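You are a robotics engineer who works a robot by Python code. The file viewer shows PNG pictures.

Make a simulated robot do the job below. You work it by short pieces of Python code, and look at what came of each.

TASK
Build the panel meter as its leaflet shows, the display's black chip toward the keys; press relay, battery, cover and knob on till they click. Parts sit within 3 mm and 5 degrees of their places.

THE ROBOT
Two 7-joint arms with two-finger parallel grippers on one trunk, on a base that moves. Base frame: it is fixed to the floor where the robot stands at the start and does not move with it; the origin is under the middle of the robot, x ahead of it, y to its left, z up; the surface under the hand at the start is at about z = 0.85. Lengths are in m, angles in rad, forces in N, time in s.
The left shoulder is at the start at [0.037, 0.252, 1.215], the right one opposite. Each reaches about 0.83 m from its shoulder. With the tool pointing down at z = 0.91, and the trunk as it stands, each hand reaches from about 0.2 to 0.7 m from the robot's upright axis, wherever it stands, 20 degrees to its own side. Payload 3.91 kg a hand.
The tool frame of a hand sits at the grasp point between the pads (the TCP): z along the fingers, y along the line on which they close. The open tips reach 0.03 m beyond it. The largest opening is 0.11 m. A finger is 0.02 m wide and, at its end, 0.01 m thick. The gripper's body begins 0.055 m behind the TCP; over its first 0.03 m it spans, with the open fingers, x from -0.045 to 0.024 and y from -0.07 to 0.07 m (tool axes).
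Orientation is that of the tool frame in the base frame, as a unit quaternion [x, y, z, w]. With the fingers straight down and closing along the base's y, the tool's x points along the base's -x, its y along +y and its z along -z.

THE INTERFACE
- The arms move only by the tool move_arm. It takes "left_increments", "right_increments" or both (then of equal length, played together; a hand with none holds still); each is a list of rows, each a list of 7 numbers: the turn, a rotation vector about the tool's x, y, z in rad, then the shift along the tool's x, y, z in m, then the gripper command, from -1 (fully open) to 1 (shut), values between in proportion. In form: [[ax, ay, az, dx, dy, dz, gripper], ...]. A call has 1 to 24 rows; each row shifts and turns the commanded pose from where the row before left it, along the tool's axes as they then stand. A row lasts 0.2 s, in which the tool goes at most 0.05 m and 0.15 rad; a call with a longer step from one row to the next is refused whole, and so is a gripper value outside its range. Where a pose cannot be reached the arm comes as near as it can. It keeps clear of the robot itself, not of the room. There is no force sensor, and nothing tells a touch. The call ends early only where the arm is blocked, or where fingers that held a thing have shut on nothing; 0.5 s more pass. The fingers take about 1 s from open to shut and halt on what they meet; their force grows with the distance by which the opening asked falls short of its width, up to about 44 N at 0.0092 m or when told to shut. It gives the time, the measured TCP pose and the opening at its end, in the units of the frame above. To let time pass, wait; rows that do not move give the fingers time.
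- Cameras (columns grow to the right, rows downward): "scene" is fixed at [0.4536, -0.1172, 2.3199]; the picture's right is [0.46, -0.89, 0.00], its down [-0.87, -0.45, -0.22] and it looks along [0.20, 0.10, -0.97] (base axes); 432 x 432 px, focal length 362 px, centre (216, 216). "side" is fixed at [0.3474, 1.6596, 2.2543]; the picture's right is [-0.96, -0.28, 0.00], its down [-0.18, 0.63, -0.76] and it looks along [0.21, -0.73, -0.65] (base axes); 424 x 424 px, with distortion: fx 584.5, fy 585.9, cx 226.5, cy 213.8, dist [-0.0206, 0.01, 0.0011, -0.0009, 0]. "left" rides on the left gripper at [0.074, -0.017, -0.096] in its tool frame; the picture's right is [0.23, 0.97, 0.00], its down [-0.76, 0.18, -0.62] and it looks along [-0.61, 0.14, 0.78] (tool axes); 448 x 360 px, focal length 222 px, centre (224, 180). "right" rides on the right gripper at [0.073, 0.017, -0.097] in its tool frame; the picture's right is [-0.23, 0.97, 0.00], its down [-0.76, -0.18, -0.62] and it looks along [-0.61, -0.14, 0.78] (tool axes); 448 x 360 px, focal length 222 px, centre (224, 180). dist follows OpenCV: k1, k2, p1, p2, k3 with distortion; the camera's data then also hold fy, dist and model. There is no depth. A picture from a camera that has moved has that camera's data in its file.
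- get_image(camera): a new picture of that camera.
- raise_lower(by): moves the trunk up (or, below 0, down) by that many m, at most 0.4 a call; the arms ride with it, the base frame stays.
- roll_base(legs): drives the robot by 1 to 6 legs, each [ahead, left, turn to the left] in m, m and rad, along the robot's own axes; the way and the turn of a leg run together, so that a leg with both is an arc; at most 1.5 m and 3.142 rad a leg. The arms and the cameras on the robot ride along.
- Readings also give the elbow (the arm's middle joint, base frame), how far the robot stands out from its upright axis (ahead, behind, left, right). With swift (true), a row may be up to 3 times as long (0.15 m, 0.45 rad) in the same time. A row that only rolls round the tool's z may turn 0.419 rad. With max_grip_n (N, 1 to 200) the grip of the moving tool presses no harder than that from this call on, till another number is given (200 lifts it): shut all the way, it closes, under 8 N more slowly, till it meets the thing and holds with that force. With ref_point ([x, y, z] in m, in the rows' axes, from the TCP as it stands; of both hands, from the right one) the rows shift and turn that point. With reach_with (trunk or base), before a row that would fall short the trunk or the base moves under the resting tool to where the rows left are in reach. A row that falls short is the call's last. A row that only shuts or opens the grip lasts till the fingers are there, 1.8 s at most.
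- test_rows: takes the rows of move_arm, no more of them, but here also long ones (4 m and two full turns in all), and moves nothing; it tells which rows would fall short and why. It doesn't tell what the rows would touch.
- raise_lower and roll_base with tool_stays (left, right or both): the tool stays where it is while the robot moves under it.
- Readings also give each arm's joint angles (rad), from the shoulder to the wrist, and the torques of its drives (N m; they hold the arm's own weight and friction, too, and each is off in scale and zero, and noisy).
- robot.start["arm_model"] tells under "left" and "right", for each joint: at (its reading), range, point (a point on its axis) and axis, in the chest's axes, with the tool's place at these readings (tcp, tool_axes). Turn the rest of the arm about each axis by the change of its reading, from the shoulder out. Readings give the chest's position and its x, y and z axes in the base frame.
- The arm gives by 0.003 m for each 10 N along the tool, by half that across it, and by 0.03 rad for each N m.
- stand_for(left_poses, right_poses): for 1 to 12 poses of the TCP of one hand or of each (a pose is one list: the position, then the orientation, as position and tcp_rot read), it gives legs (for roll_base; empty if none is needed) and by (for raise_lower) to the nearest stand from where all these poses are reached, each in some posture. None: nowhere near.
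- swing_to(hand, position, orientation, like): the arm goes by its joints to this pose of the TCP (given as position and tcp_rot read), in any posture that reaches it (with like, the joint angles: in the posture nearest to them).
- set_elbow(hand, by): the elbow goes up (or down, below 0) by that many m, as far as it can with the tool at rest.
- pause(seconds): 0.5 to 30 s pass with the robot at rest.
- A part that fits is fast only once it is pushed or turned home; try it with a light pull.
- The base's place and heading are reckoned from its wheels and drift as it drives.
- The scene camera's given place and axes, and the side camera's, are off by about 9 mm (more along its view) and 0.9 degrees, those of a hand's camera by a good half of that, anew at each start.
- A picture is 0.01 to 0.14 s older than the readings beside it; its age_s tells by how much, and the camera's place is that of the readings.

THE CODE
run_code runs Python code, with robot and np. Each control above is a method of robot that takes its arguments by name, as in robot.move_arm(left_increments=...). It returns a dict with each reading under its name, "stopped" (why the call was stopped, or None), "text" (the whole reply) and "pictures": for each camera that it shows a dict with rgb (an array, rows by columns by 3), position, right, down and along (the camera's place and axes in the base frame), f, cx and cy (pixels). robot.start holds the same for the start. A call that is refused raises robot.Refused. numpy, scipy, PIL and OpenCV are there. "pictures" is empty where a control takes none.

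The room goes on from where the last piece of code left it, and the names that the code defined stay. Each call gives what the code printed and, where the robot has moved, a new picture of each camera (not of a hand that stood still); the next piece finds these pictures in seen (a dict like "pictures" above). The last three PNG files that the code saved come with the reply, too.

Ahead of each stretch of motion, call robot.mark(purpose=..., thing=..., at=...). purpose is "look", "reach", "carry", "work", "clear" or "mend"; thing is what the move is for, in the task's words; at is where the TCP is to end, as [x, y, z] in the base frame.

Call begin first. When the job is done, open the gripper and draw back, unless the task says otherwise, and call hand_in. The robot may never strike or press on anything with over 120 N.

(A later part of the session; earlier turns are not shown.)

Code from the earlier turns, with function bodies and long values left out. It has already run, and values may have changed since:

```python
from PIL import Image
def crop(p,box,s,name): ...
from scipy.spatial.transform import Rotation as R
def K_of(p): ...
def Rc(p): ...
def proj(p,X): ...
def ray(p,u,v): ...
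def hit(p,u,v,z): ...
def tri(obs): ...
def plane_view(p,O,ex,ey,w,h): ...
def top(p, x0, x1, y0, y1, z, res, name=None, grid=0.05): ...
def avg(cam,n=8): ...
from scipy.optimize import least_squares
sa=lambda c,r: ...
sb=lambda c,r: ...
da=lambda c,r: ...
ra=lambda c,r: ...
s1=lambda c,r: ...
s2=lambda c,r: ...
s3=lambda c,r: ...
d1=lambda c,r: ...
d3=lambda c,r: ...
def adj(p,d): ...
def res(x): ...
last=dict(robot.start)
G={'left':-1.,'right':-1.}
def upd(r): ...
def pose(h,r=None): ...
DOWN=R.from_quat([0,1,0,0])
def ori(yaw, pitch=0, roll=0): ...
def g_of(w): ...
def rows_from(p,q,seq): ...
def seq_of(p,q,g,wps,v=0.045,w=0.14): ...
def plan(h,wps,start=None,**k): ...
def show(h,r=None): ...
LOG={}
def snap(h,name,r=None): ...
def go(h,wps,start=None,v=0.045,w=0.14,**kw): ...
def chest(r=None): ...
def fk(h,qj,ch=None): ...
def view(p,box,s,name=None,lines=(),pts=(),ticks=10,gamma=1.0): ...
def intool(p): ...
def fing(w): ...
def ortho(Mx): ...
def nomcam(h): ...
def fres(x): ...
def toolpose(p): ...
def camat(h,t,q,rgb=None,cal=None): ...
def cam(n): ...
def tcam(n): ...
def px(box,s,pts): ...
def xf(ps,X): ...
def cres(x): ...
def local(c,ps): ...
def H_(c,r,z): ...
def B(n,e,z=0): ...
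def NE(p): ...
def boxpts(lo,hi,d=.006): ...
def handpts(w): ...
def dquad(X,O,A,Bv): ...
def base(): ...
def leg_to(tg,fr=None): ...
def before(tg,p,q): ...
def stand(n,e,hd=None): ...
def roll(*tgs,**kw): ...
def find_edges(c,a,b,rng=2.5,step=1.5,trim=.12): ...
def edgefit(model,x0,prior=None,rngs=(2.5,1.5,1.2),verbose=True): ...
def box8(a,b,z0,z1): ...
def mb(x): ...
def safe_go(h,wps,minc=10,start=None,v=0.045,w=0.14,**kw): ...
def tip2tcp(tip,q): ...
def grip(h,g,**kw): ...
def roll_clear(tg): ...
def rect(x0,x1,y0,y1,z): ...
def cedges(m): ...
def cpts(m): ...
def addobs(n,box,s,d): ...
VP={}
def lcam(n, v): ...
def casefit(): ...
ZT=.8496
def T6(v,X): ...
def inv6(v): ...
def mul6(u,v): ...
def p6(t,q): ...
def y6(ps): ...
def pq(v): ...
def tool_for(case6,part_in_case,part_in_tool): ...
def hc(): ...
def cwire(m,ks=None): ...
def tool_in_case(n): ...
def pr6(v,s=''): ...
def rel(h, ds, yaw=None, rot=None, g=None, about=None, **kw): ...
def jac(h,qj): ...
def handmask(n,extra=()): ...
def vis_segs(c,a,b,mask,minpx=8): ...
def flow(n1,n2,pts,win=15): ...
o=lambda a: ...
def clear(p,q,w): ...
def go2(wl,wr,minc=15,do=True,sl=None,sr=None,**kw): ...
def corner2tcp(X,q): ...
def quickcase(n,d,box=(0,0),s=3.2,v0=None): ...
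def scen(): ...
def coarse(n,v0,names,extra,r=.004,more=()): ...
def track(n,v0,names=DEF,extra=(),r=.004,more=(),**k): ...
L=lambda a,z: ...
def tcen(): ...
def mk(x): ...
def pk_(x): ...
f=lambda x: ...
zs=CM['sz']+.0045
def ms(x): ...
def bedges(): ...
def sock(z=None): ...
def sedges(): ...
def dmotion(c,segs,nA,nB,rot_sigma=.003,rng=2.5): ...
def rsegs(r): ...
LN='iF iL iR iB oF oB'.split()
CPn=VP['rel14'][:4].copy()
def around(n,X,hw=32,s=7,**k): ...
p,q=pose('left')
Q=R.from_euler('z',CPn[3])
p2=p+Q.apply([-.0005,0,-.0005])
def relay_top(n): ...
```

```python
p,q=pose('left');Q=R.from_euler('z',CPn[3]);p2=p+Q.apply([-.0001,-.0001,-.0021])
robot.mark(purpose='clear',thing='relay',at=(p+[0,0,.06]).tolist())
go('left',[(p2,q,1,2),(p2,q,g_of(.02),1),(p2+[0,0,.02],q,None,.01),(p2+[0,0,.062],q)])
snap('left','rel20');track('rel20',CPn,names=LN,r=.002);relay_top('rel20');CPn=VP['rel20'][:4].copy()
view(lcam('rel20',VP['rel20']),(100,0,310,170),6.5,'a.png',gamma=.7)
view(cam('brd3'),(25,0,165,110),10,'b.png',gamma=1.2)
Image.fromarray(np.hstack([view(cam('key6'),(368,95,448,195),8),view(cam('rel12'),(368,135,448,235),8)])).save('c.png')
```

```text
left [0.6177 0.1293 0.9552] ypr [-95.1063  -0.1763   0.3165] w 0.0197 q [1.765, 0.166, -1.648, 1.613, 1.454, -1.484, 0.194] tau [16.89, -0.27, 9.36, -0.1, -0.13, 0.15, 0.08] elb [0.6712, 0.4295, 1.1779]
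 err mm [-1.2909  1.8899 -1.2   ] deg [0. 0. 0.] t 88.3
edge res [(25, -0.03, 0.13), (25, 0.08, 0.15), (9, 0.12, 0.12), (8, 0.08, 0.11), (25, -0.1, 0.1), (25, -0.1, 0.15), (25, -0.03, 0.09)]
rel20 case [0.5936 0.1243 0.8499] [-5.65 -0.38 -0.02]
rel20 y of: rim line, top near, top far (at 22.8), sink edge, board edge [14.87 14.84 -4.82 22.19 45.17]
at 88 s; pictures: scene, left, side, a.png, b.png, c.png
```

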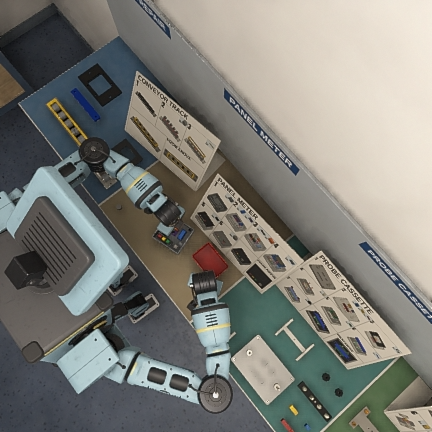

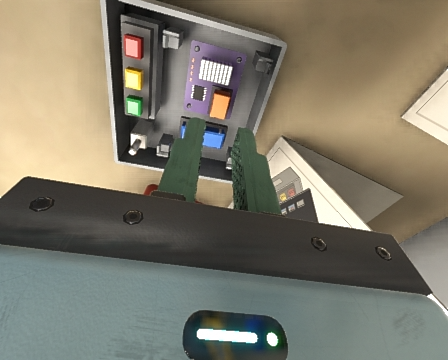

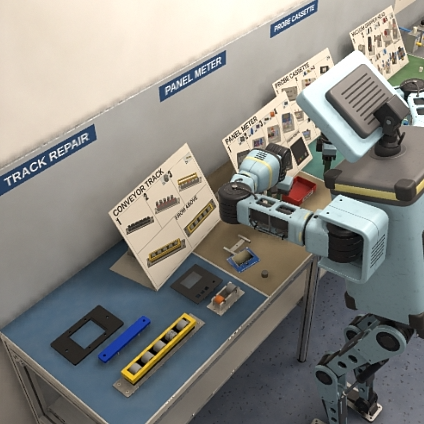

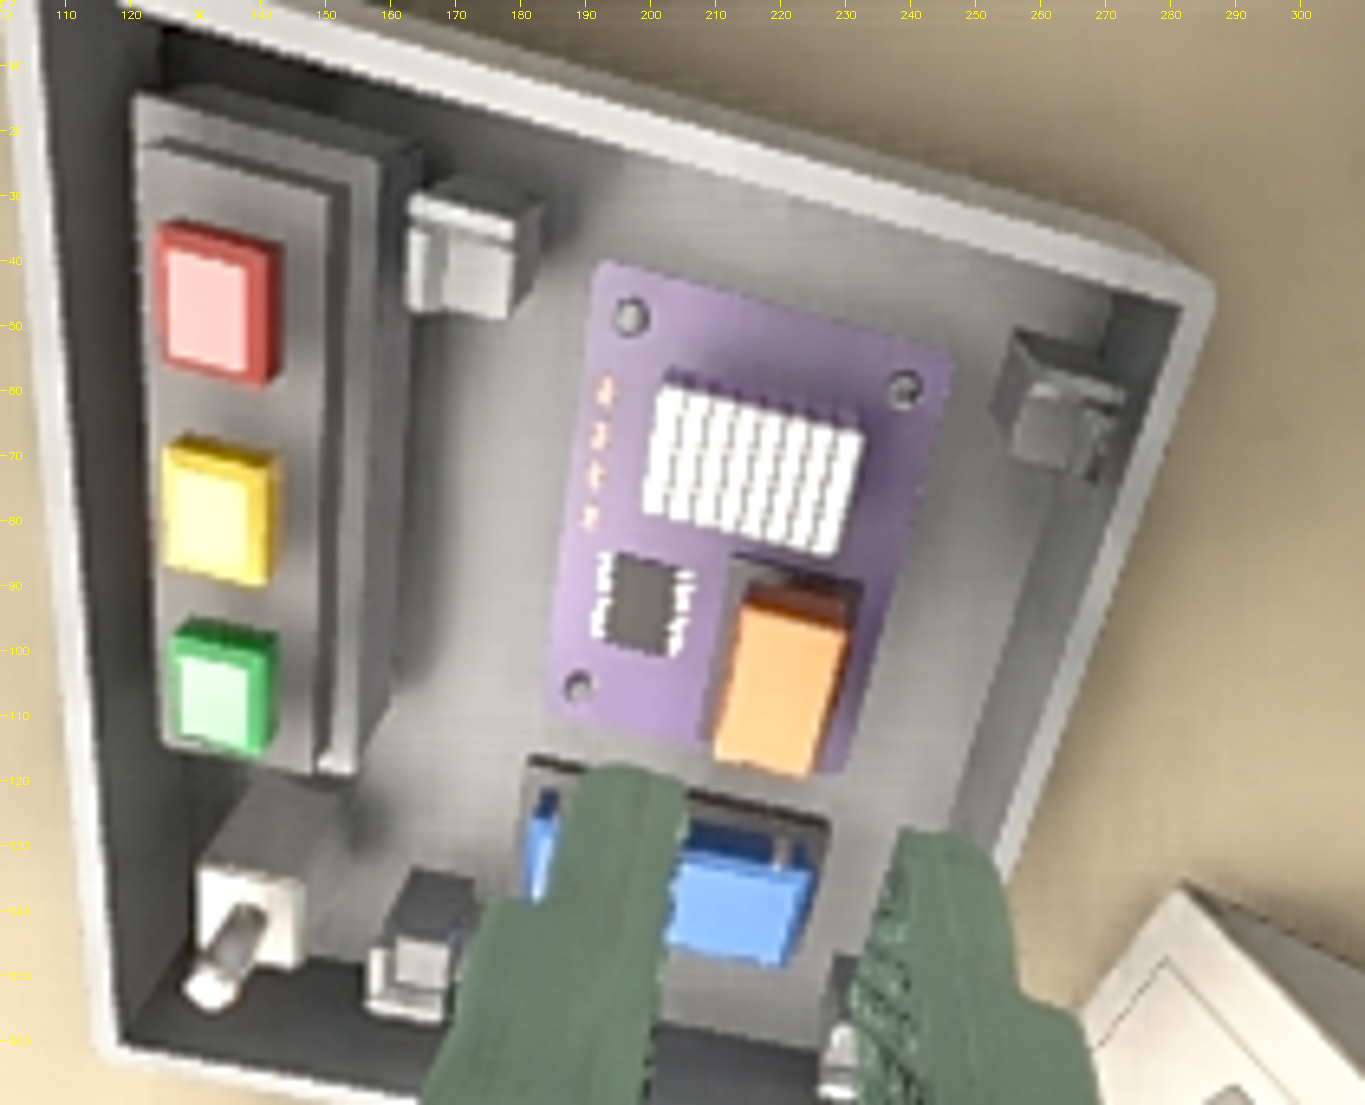

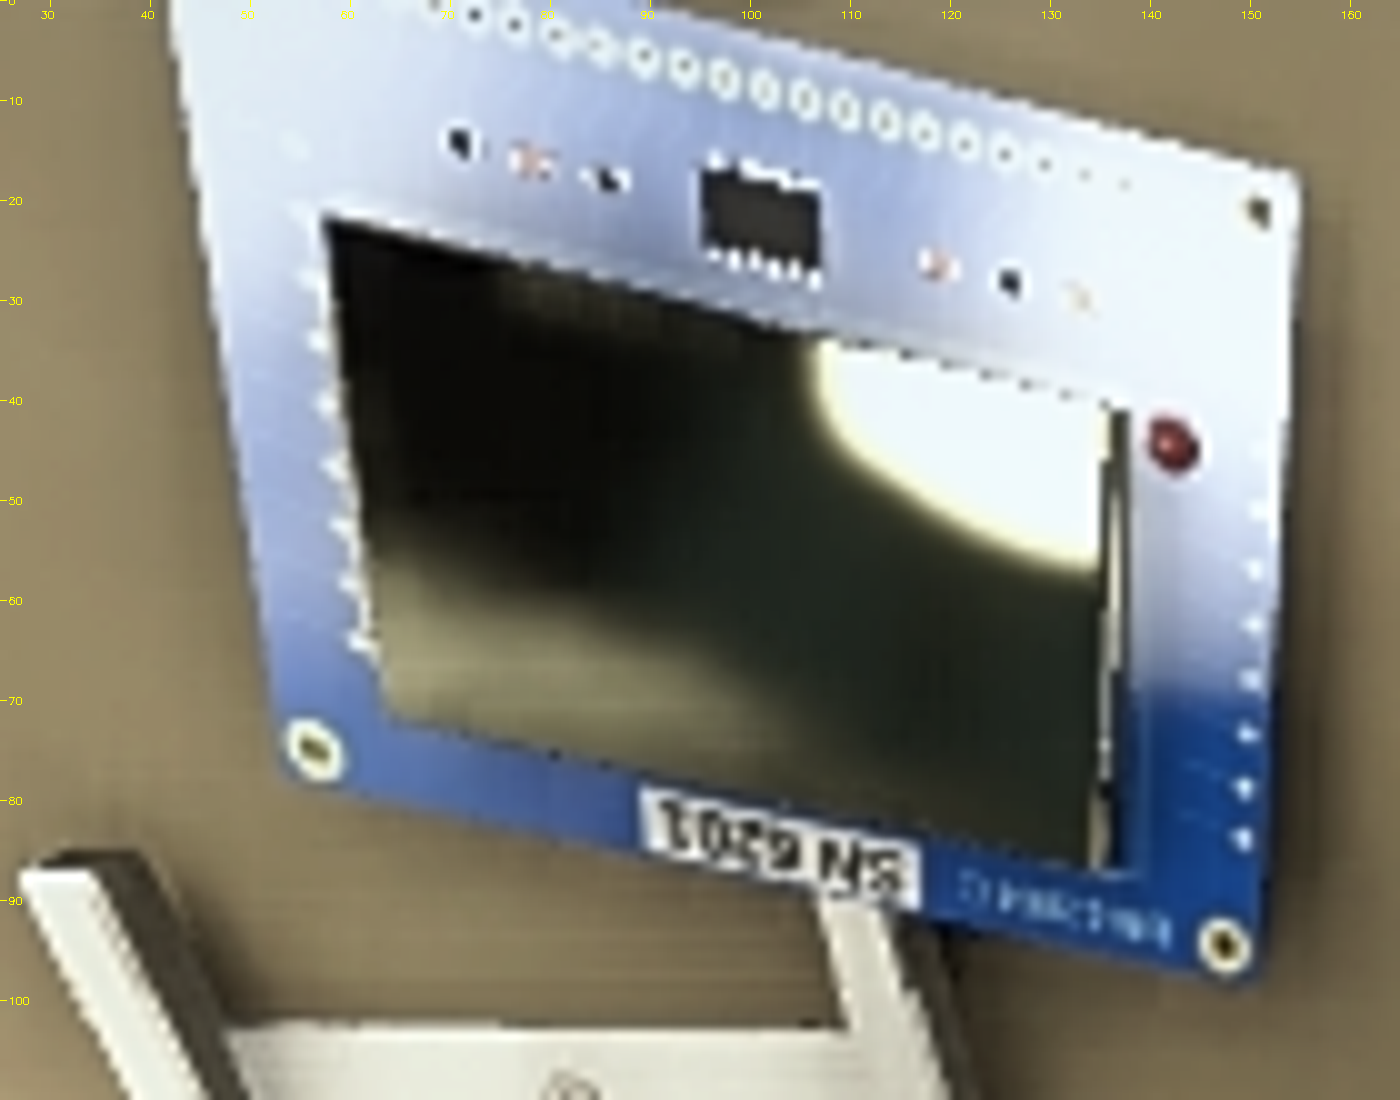

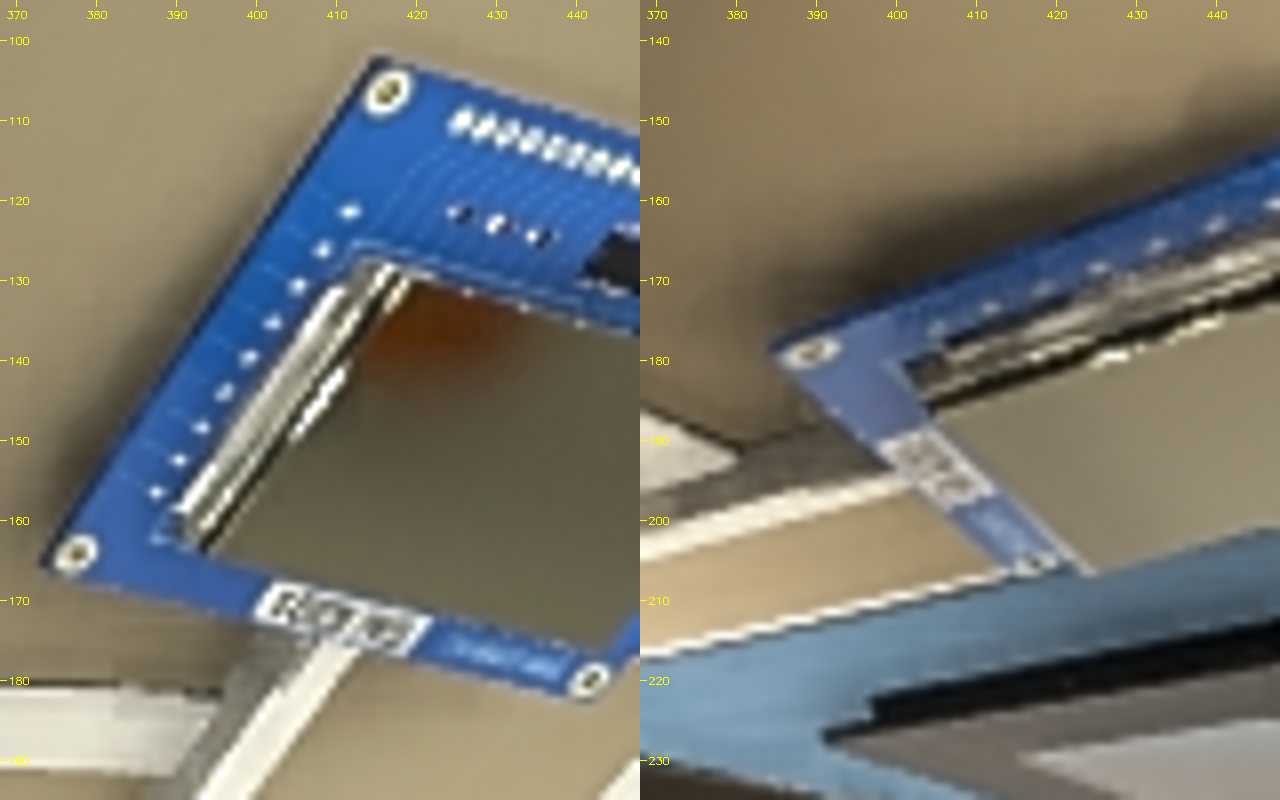

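```python
def tril(obs): 
    X,r=tri([(lcam(n,VP[n]),*px(b,s,a)) for n,b,s,a in obs]);return (X*1000).round(1),np.abs(r).max()
V_={'rel20':((100,0),6.5),'brd8':((90,0),6.5),'bat5':((140,20),6),'brd5':((120,60),8),'bat4':((130,0),6),'brd4':((305,50),8)}
tl=lambda **k:tril([(n,*V_[n],a) for n,a in k.items()])
print('FL seat inner',tl(rel20=(502,319),brd8=(887,516),bat5=(1234,374),brd5=(889,300)))
print('FL left guide outer back',tl(rel20=(516,213),brd8=(969,511),bat5=(1393,375),brd5=(1019,297)))
print('FL front guide outer right',tl(rel20=(406,311),brd8=(864,437),brd5=(864,192),bat5=(1280,275)))
print('BL seat inner',tl(rel20=(1010,455),bat5=(1135,860),bat4=(1012,582),brd4=(817,872)))
print('FR seat inner',tl(rel20=(452,938),bat5=(299,586),bat4=(345,317),brd8=(264,669)))
OB={'key6':{k:px((368,95),8,a) for k,a in dict(FR=(388,90),BR=(77,553),BL=(590,680),lFR=(412,280),lBR=(204,551),lBL=(603,652)).items()},
'rel12':{k:px((368,135),8,a) for k,a in dict(BR=(172,352),BL=(393,565),lBR=(292,412),lBL=(450,573)).items()},
'rel5':{'BL':px((0,0),3.2,(533,120))},
'brd3':{k:px((25,0),10,a) for k,a in dict(BR=(315,749),BL=(1224,944),FL=(1258,209),lFR=(323,213),lFL=(1103,402),lBL=(1089,873),lBR=(392,715),cBL=(1258,993),cFL=(1305,172),cBR=(277,776)).items()}}
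def dpts(x):
    a,b,l0,l1,lb,lh,A,Bb=x[6:14]
    return dict(FR=[-a,-b,0],FL=[-a,b,0],BL=[a,b,0],BR=[a,-b,0],lFR=[l0,-lb,lh],lFL=[l0,lb,lh],lBL=[l1,lb,lh],lBR=[l1,-lb,lh],cFR=[-A,-Bb,0],cFL=[-A,Bb,0],cBL=[A,Bb,0],cBR=[A,-Bb,0])
def dfit(x0,ref):
    ns=list(OB)
    def f(x):
        r=[];D=dpts(x)
        for i,n in enumerate(ns):
            d=x[14+6*i:][:6];sg=np.array([.01,.01,.0007,.003,.003,.02]) if n=='brd3' else np.array([.0015,.0015,.0007,.003,.003,.003])*(.3 if n==ref else 1)
            r+=list(d/sg)+list((proj(adj(cam(n),d),T6(x[:6],[D[k] for k in OB[n]]))-list(OB[n].values())).ravel()/.35)
        r+=list((T6(x[:6],[[-x[12],-x[13]+.002,-.0016],[-x[12],x[13]-.002,-.0016]])[:,2]-ZT)/.0006)
        return np.array(r)
    s_=least_squares(f,np.r_[x0[:14],np.zeros(6*len(ns))],x_scale=1e-3,loss='soft_l1');x=s_.x
    print(x[:3],R.from_rotvec(x[3:6]).as_euler('ZYX',degrees=True),(x[6:14]*1000).round(1),'rms',np.sqrt((s_.fun**2).mean()));return x[:14]
xd=dfit(np.r_[.675,.345,.857,0,-.1,-.6,.03,.042,-.012,.025,.03,.005,.033,.045],None)
```

```text
FL seat inner (array([-13. ,  40.1,  26.4]), np.float64(0.7))
FL left guide outer back (array([-12.3,  50.1,  30.4]), np.float64(0.7))
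FL front guide outer right (array([-22.5,  39.7,  30.8]), np.float64(0.8))
BL seat inner (array([44.3, 39.7, 26.1]), np.float64(0.5))
FR seat inner (array([-12.5, -39.8,  25.2]), np.float64(0.9))
[0.6701 0.3357 0.8558] [-34.6567  -7.6764   0.1568] [ 31.6  43.1 -13.9  25.6  32.1   6.8  35.3  47. ] rms 0.5961471233724698
at 88 s; pictures: none, as the robot has not moved
```

```python
def dgrasp(x): 
    q=R.from_rotvec(x[3:6])*DOWN;return tip2tcp(T6(x[:6],[.0052,0,.0014]),q),q
pg,qg=dgrasp(xd);pa=pg-qg.apply([0,0,.04])
robot.mark(purpose='reach',thing='display',at=pg.tolist())
safe_go('left',[(pa+[0,-.02,.03],qg,g_of(.08)),(pa,qg,None,.02)],start=toolpose(LOG['rel20']),minc=30)
snap('left','dsp0');D=dpts(xd)
view(cam('dsp0'),(130,50,320,180),7.5,'a.png',pts=T6(xd[:6],list(D.values())))
```

```text
min clearance 61 | every row is in reach
left [0.6657 0.3367 0.9284] ypr [-34.7481   7.6226   0.222 ] w 0.0803 q [1.66, 0.85, -1.66, 2.161, 1.194, -1.391, 1.143] tau [13.2, 1.53, 8.32, 1.04, -0.34, 0.32, 0.07] elb [0.6639, 0.6534, 1.1642]
 err mm [-0.7069 -1.3288  1.1646] deg [ 0.0853  0.0063 -0.1122] t 90.7
at 91 s; pictures: scene, left, side, a.png
```

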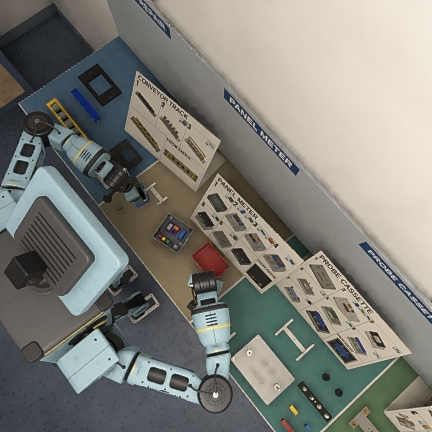

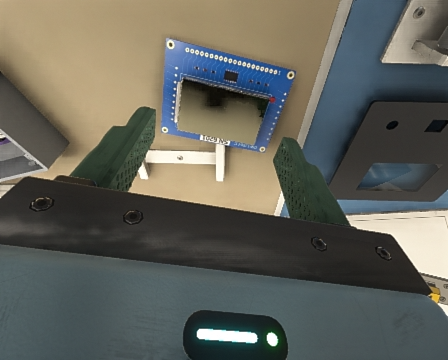

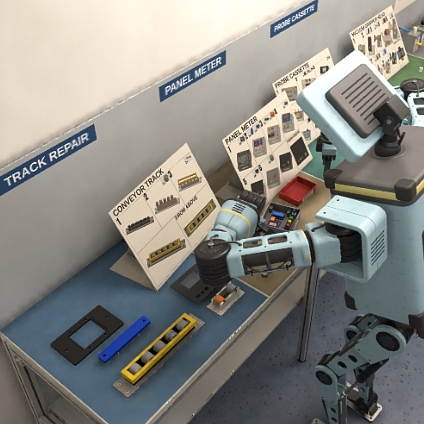

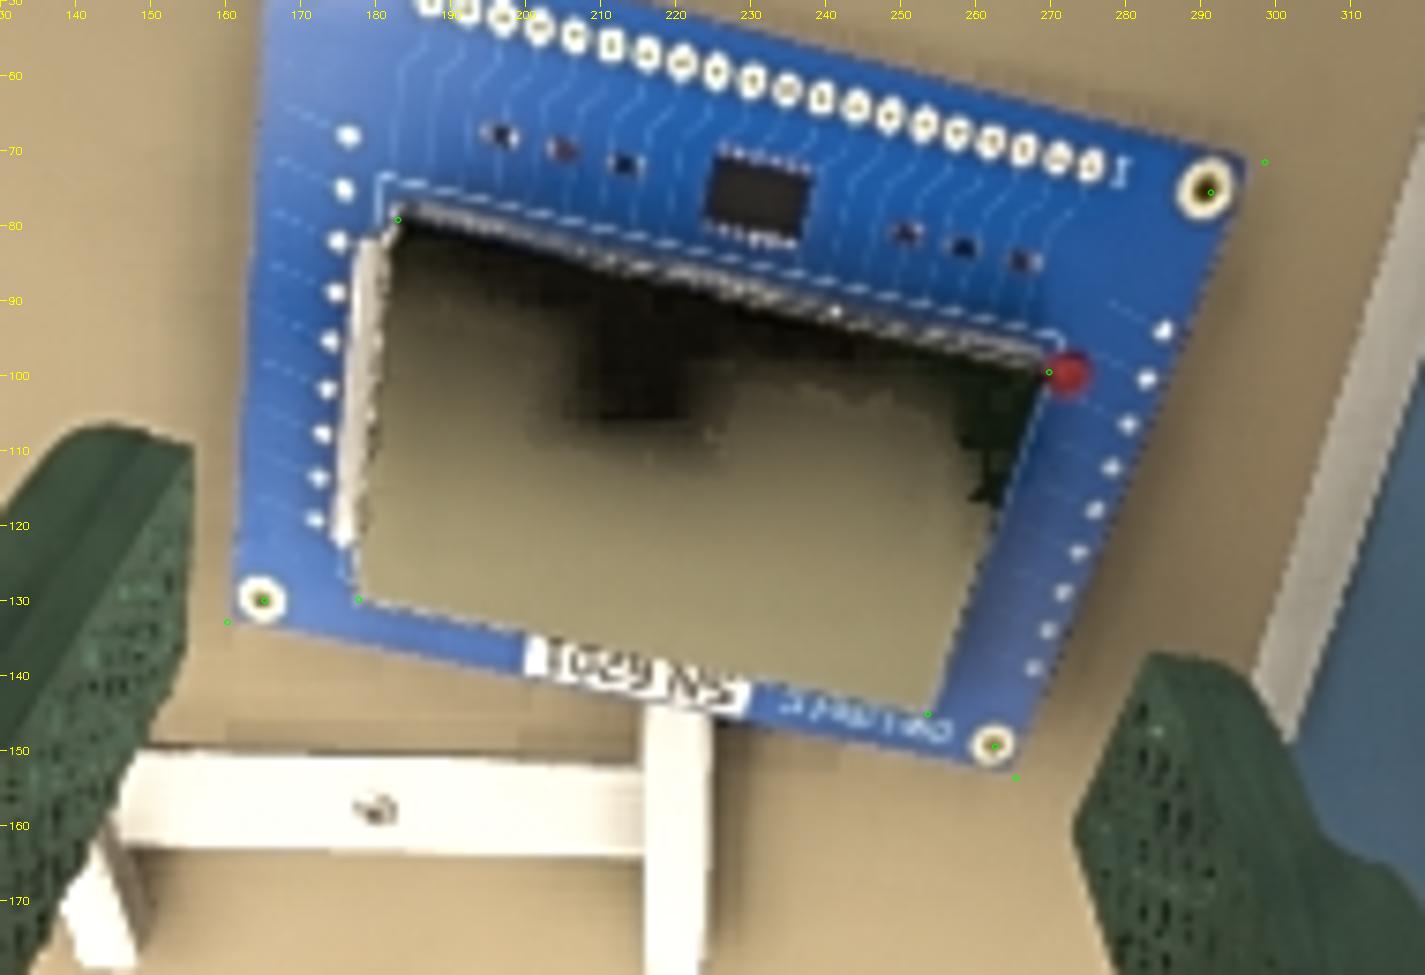

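```python
OB['dsp0']={k:px((130,50),7.5,a) for k,a in dict(FL=(1205,189),BR=(261,600),BL=(992,746),lFR=(396,219),lBR=(358,597),lBL=(928,712)).items()}
xd=dfit(xd,'dsp0');pg,qg=dgrasp(xd)
safe_go('left',[(pg-qg.apply([0,0,.012]),qg,None,.015),(pg,qg,None,.006)],start=toolpose(LOG['dsp0']),minc=30)
snap('left','dsp1')
def ring(c,X,r=4.5):
    u=proj(c,X)[0];im=c['rgb'].astype(float)
    for it in range(3):
        jj,ii=np.meshgrid(np.arange(int(u[0])-8,int(u[0])+9),np.arange(int(u[1])-8,int(u[1])+9));pt=im[ii,jj];w=np.clip((pt[...,0]-pt[...,2]+45)/45,0,1)*(np.hypot(jj+.5-u[0],ii+.5-u[1])<r)*np.clip((pt[...,0]-120)/80,0,1)
        u=np.array([(w*(jj+.5)).sum(),(w*(ii+.5)).sum()])/w.sum()
    return u
view(cam('dsp1'),(120,60,340,190),6.5,'a.png',pts=T6(xd[:6],list(dpts(xd).values())))
print(T6(mul6(inv6(xd[:6]),p6(*toolpose(LOG['dsp1']))),[0,0,.03])*1000)
```

```text
[0.6699 0.3355 0.8558] [-34.6106  -7.834    0.1204] [ 31.6  43.  -13.9  25.5  32.    6.8  35.2  46.9] rms 0.5635268145194128
min clearance 142 | every row is in reach
left [0.6717 0.3356 0.8872] ypr [-34.8876   8.1185  -0.2133] w 0.0802 q [1.611, 0.831, -1.723, 2.1, 1.108, -1.306, 1.136] tau [13.12, 1.69, 8.49, 1.0, -0.33, 0.38, 0.07] elb [0.6635, 0.6512, 1.1457]
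 err mm [ 1.1631  0.6261 -0.439 ] deg [-0.4355 -0.0442 -0.2932] t 91.9
[5.2616 0.4895 0.93  ]
at 92 s; pictures: scene, left, side, a.png
```

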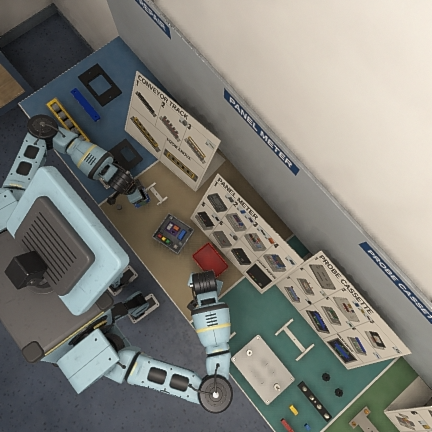

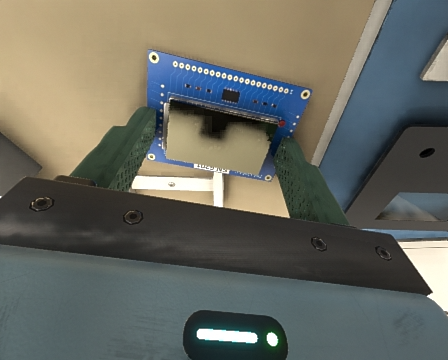

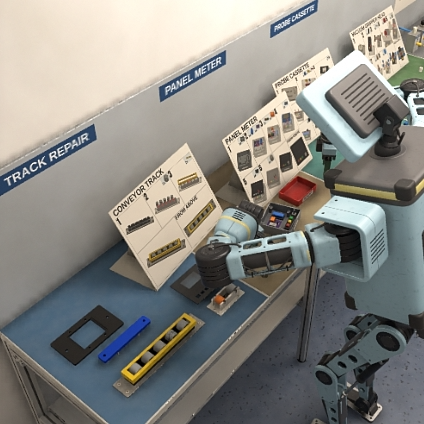

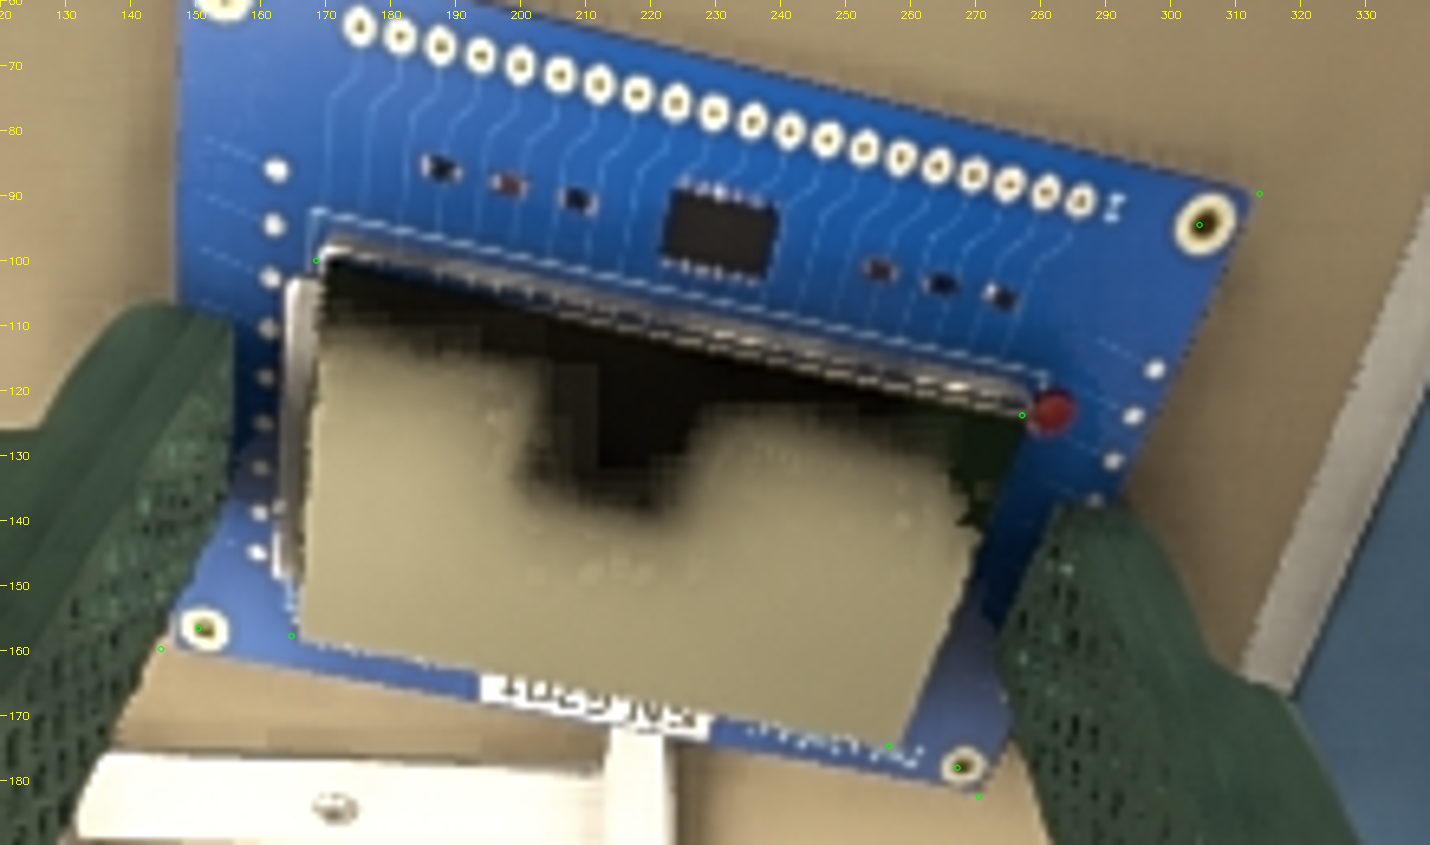

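```python
grip('left',1,max_grip_n=20);snap('left','dsp2')
assert .06<last['left_gripper_width']<.07
DT=mul6(inv6(p6(*toolpose(LOG['dsp1']))),xd[:6]);DT[1]=0
DC=np.array([.0158,0.]);CPn[2]=ZT
p,q=tool_for(y6(CPn),np.r_[DC,.046,0,0,0],DT)
robot.mark(purpose='carry',thing='display',at=p.tolist())
p0,q0=pose('left')
safe_go('left',[(p0+[0,0,.015],q0,1,.015),(p0+[-.005,-.015,.065],ori(-28,4),1,.03),(p+[0,0,.028],q,1),(p,q,1,.014)],minc=30)
snap('left','dsp3')
def dsp_in_tool(n,D0):
    tc=tcam(n);X=np.array([dpts(xd)[k] for k in('FR','FL','BL','BR')]);u=np.array([ring(tc,T6(D0,x),r) for x,r in zip(X,(7,7,5,5.5))]);return X,u
Image.fromarray(np.vstack([view(tcam(n),(120,40,340,190),4,pts=T6(DT,list(dpts(xd).values()))) for n in('dsp2','dsp3')])).save('a.png')
view(cam('dsp3'),(90,0,390,215),4.8,'b.png',gamma=.8)
```

```text
grip None 0.0685
min clearance 78 | every row is in reach
left [0.6148 0.1224 0.9267] ypr [-5.845   0.0234 -0.4576] w 0.0685 q [1.655, 0.147, -1.607, 1.573, 1.356, -1.497, 1.731] tau [16.98, -0.08, 9.43, 1.38, -0.12, 0.22, 0.11] elb [0.6664, 0.4259, 1.1444]
 err mm [ 0.3778 -0.0377  0.1677] deg [-0.0818  0.226   0.0679] t 95.6
at 96 s; pictures: scene, left, side, a.png, b.png
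```

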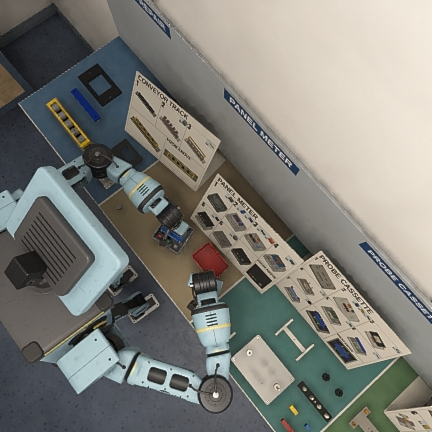

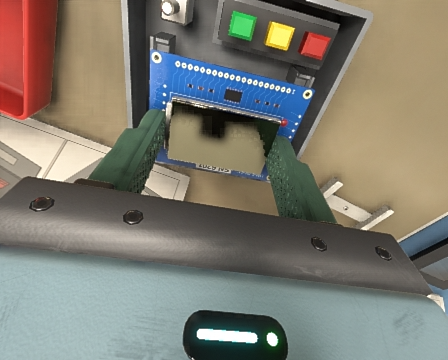

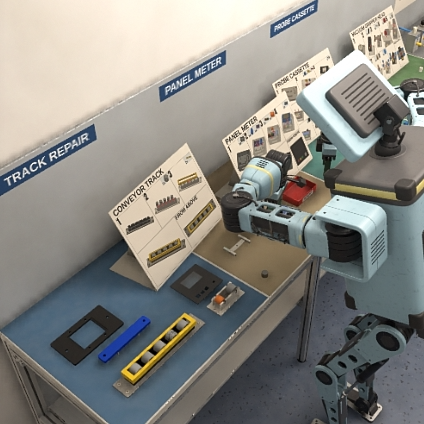

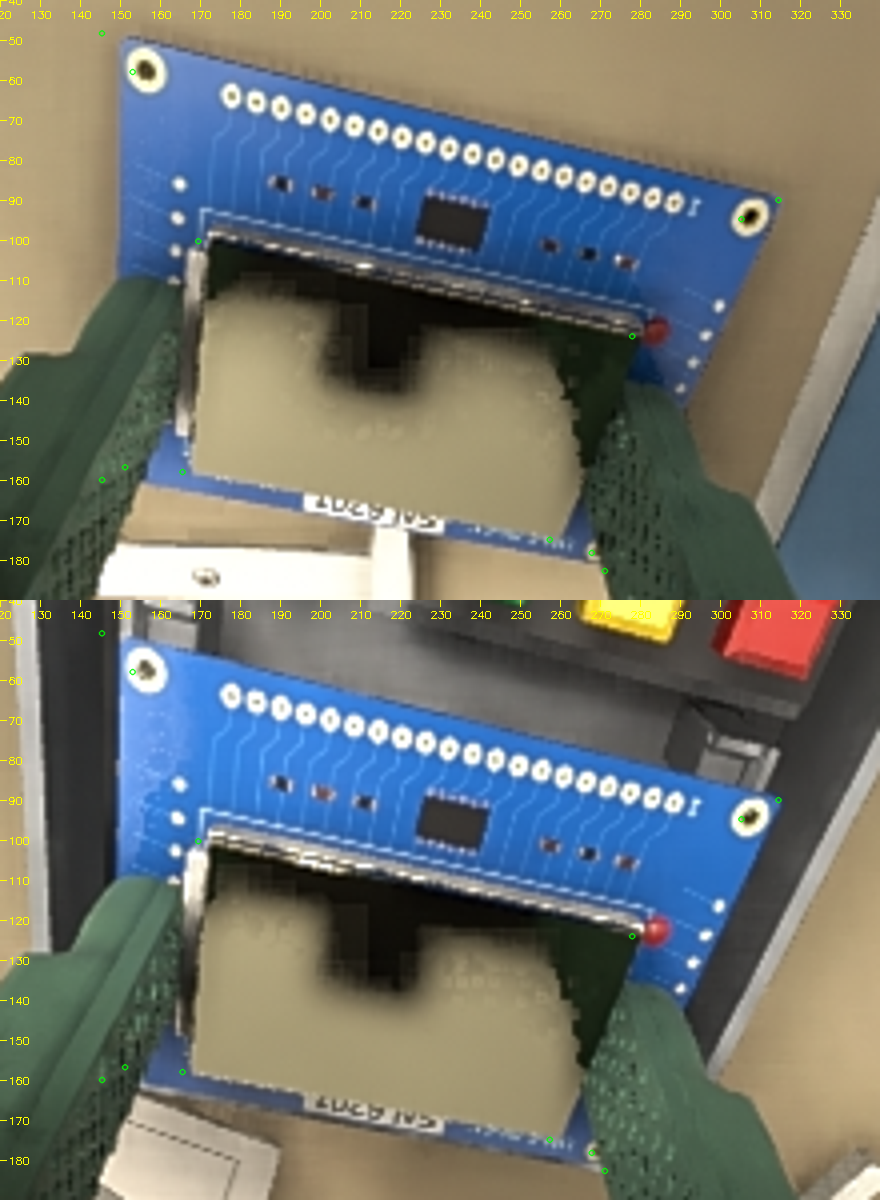

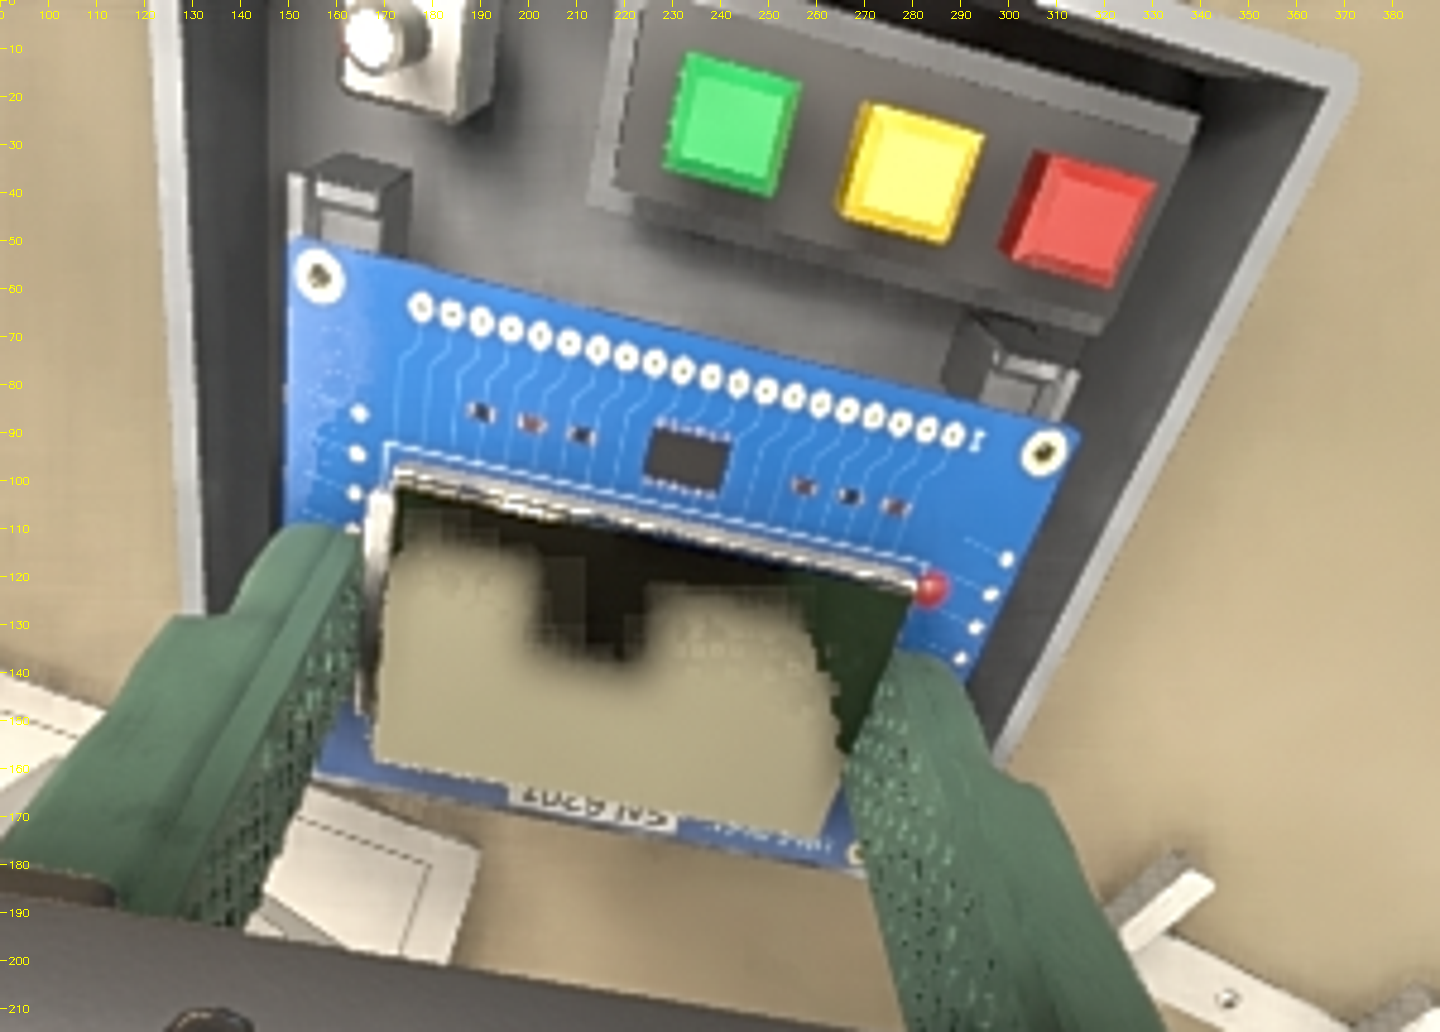

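```python
tc=tcam('dsp3');D=dpts(xd);od={k:px((90,0),4.8,a) for k,a in dict(FR=(319,276),FL=(1043,451),lFR=(393,483),lFL=(915,594),lBR=(376,760),lBL=(815,838)).items()}
DT0=DT.copy()
def dpr(x): 
    e=(proj(tc,T6(mul6(DT0,x[:6]),[D[k] for k in od]))-list(od.values()))/np.array([.25,.25,.5,.5,.5,.5])[:,None]
    return np.r_[e.ravel(),x[2]/.0007,x[3]/.008,x[4]/.008,(x[6]-.035)/.001,(x[7]-.0463)/.001]
x=least_squares(dpr,np.r_[np.zeros(6),.035,.0463],x_scale=1e-3).x
def dm(x):
    A,Bb=x[6:];T=mul6(DT0,x[:6]);return [(tc,*T6(T,e)) for e in([[-A,-.04,0],[-A,.04,0]],[[-.03,-Bb,0],[-.008,-Bb,0]],[[-.03,Bb,0],[-.008,Bb,0]],[[A,-.033,0],[A,-.012,0]],[[A,.018,0],[A,.038,0]])]
x=edgefit(dm,x,dpr,rngs=(1.8,1.2));DT=mul6(DT0,x[:6]);DA,DB=x[6:];pr6(x[:6]);print(DA,DB)
exd=[T6(DT,box8(.036,.047,-.002,0))]
track('dsp3',CPn,names='iF iL iR oL oR oF toR'.split(),extra=exd,r=.002,more=[(np.array([-.0293,-.01,.0348]),np.array([-.0293,.03,.0348]))],img='a.png');d3=mul6(tool_in_case('dsp3'),DT);pr6(d3)
GW=[rect(-.0225,-.02,.0397,.047,.0306),rect(-.0225,-.02,-.047,-.0397,.0306),rect(-.0225,-.0123,.0476,.0501,.0306),rect(-.0225,-.0123,-.0501,-.0476,.0306)]
c=lcam('dsp3',VP['dsp3'])
Image.fromarray(np.hstack([view(c,(140,20,190,70),14,None,GW),view(c,(275,55,325,105),14,None,GW)])).save('b.png')
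```

```text
edge res [(25, 0.03, 0.3), (20, -0.02, 0.19), (15, -0.02, 0.11), (15, 0.02, 0.59), (13, 0.21, 0.66)]
 mm [-0.33  1.44 -0.31] deg [ 0.23 -0.95  0.08]
0.03493109313222199 0.046267015093720484
edge res [(21, 0.08, 0.1), (25, -0.06, 0.1), (25, 0.03, 0.18), (25, -0.04, 0.11), (25, 0.03, 0.2), (9, 0.05, 0.16), (18, -0.13, 0.16), (22, -0.17, 0.17)]
dsp3 case [0.593  0.1247 0.8491] [-5.8  -0.04 -0.02]
 mm [16.14  0.44 45.8 ] deg [ 0.14 -0.71  0.21]
at 96 s; pictures: a.png, b.png
```

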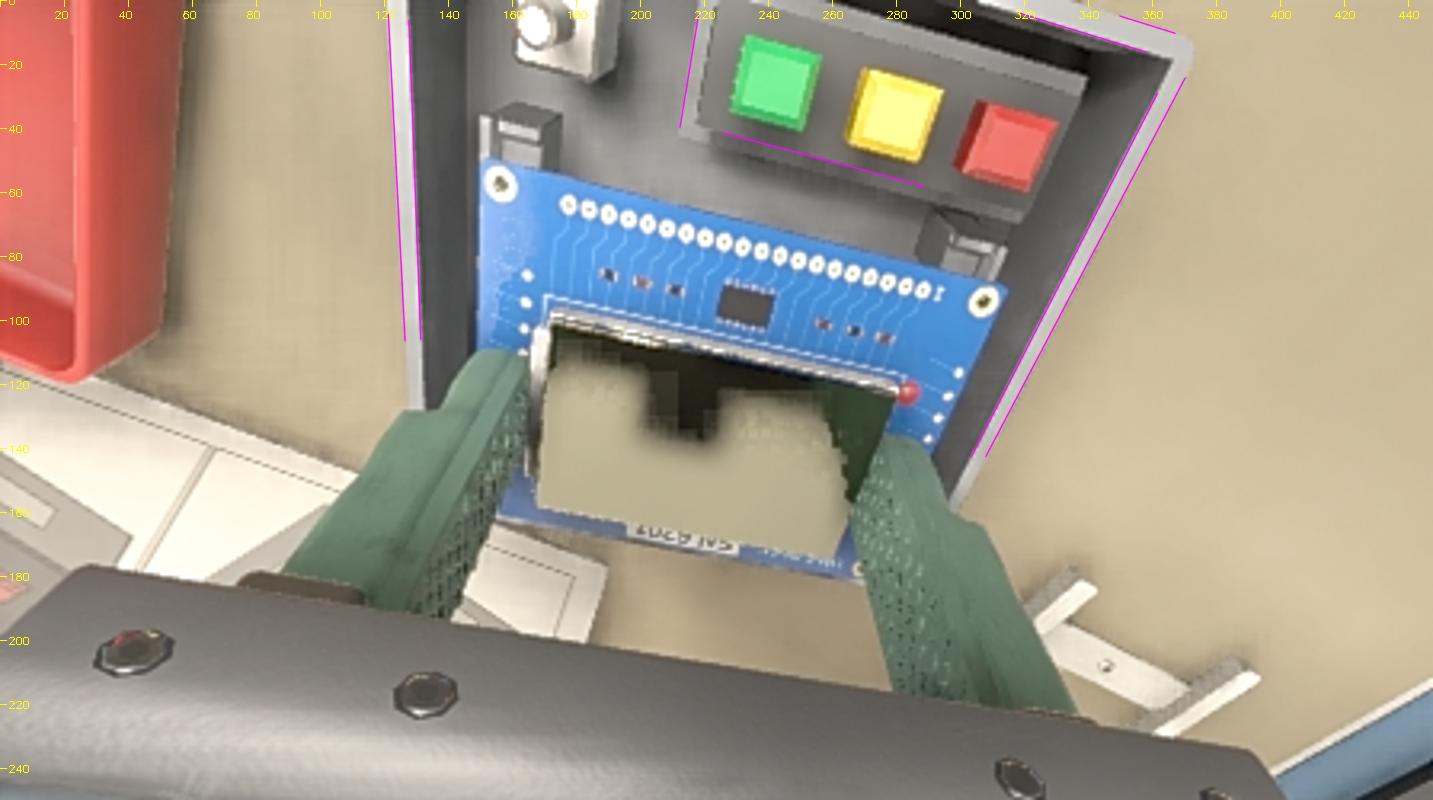

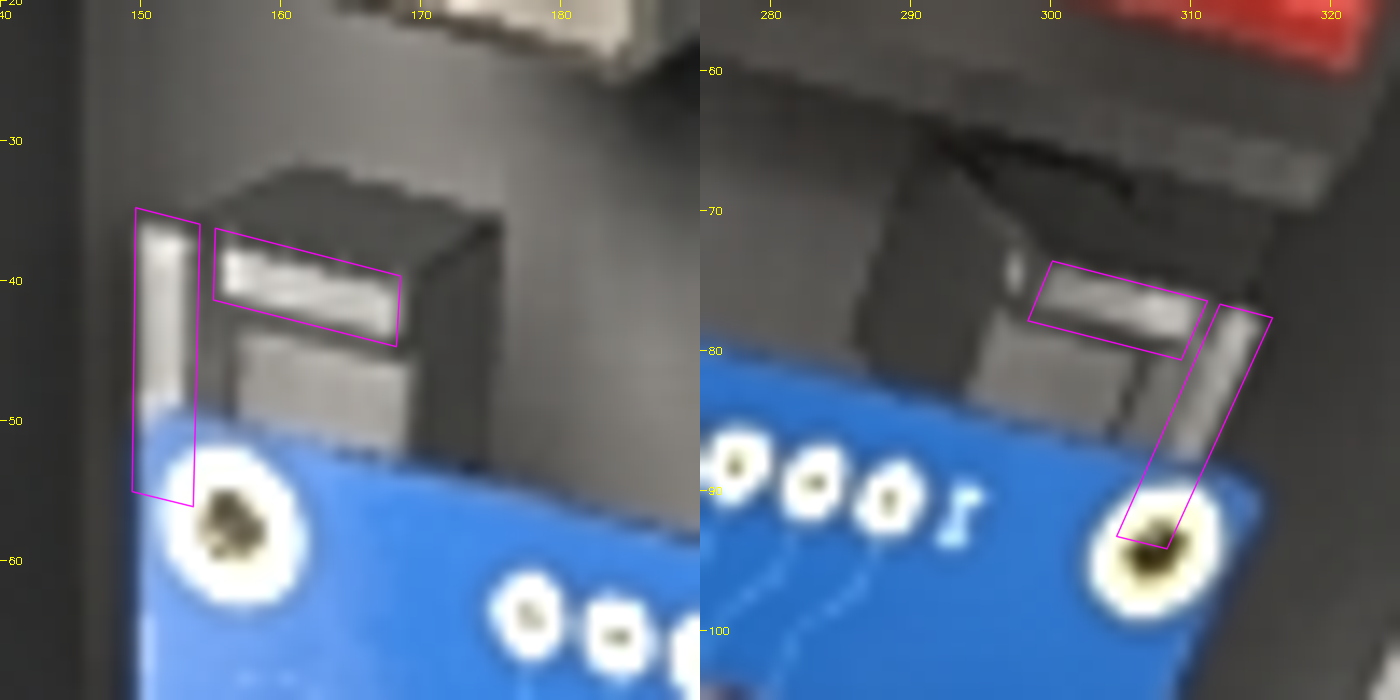

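```python
rel('left',[(-.25,-.45,-4),(0,0,-6),(0,0,-3.5),(0,0,-2.5),(0,0,-2.4)],rot=(-.1,.35,-.2))
snap('left','dsp4')
track('dsp4',VP['dsp3'],names='iF iL iR oL oR oF toR'.split(),extra=exd,r=.002,more=[(np.array([-.0293,-.01,.0348]),np.array([-.0293,.03,.0348]))]);d4=mul6(tool_in_case('dsp4'),DT);pr6(d4)
c=lcam('dsp4',VP['dsp4'])
Image.fromarray(np.hstack([view(c,(135,30,185,80),14),view(c,(280,70,330,120),14)])).save('b.png')
view(c,(90,0,420,215),4.4,'a.png',gamma=.8)
print(flow('dsp3','dsp4',[(156,57),(307,94),(213,167),(232,96)],win=9))
```

```text
left [0.6145 0.1216 0.9086] ypr [-5.8433 -0.314  -0.5896] w 0.0685 q [1.623, 0.145, -1.62, 1.55, 1.333, -1.471, 1.716] tau [17.5, -1.05, 9.1, 1.02, -0.1, 0.2, 0.15] elb [0.6635, 0.4279, 1.1339]
 stopped None moved mm [ -0.2198  -0.8256 -18.1   ] asked [ -0.0658  -0.3979 -18.401 ]
edge res [(22, 0.03, 0.11), (25, -0.06, 0.09), (25, 0.02, 0.18), (25, -0.04, 0.15), (25, 0.05, 0.17), (10, 0.08, 0.13), (20, -0.15, 0.15), (21, -0.15, 0.14)]
dsp4 case [0.5929 0.1244 0.8485] [-5.74 -0.07 -0.  ]
 mm [16.6   0.24 28.04] deg [-0.07 -0.36  0.22]
[[ -0.06   0.08]
 [ 11.18  -1.75]
 [-38.88 -11.47]
 [ -0.21   0.06]]
at 97 s; pictures: scene, left, side, b.png, a.png
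```

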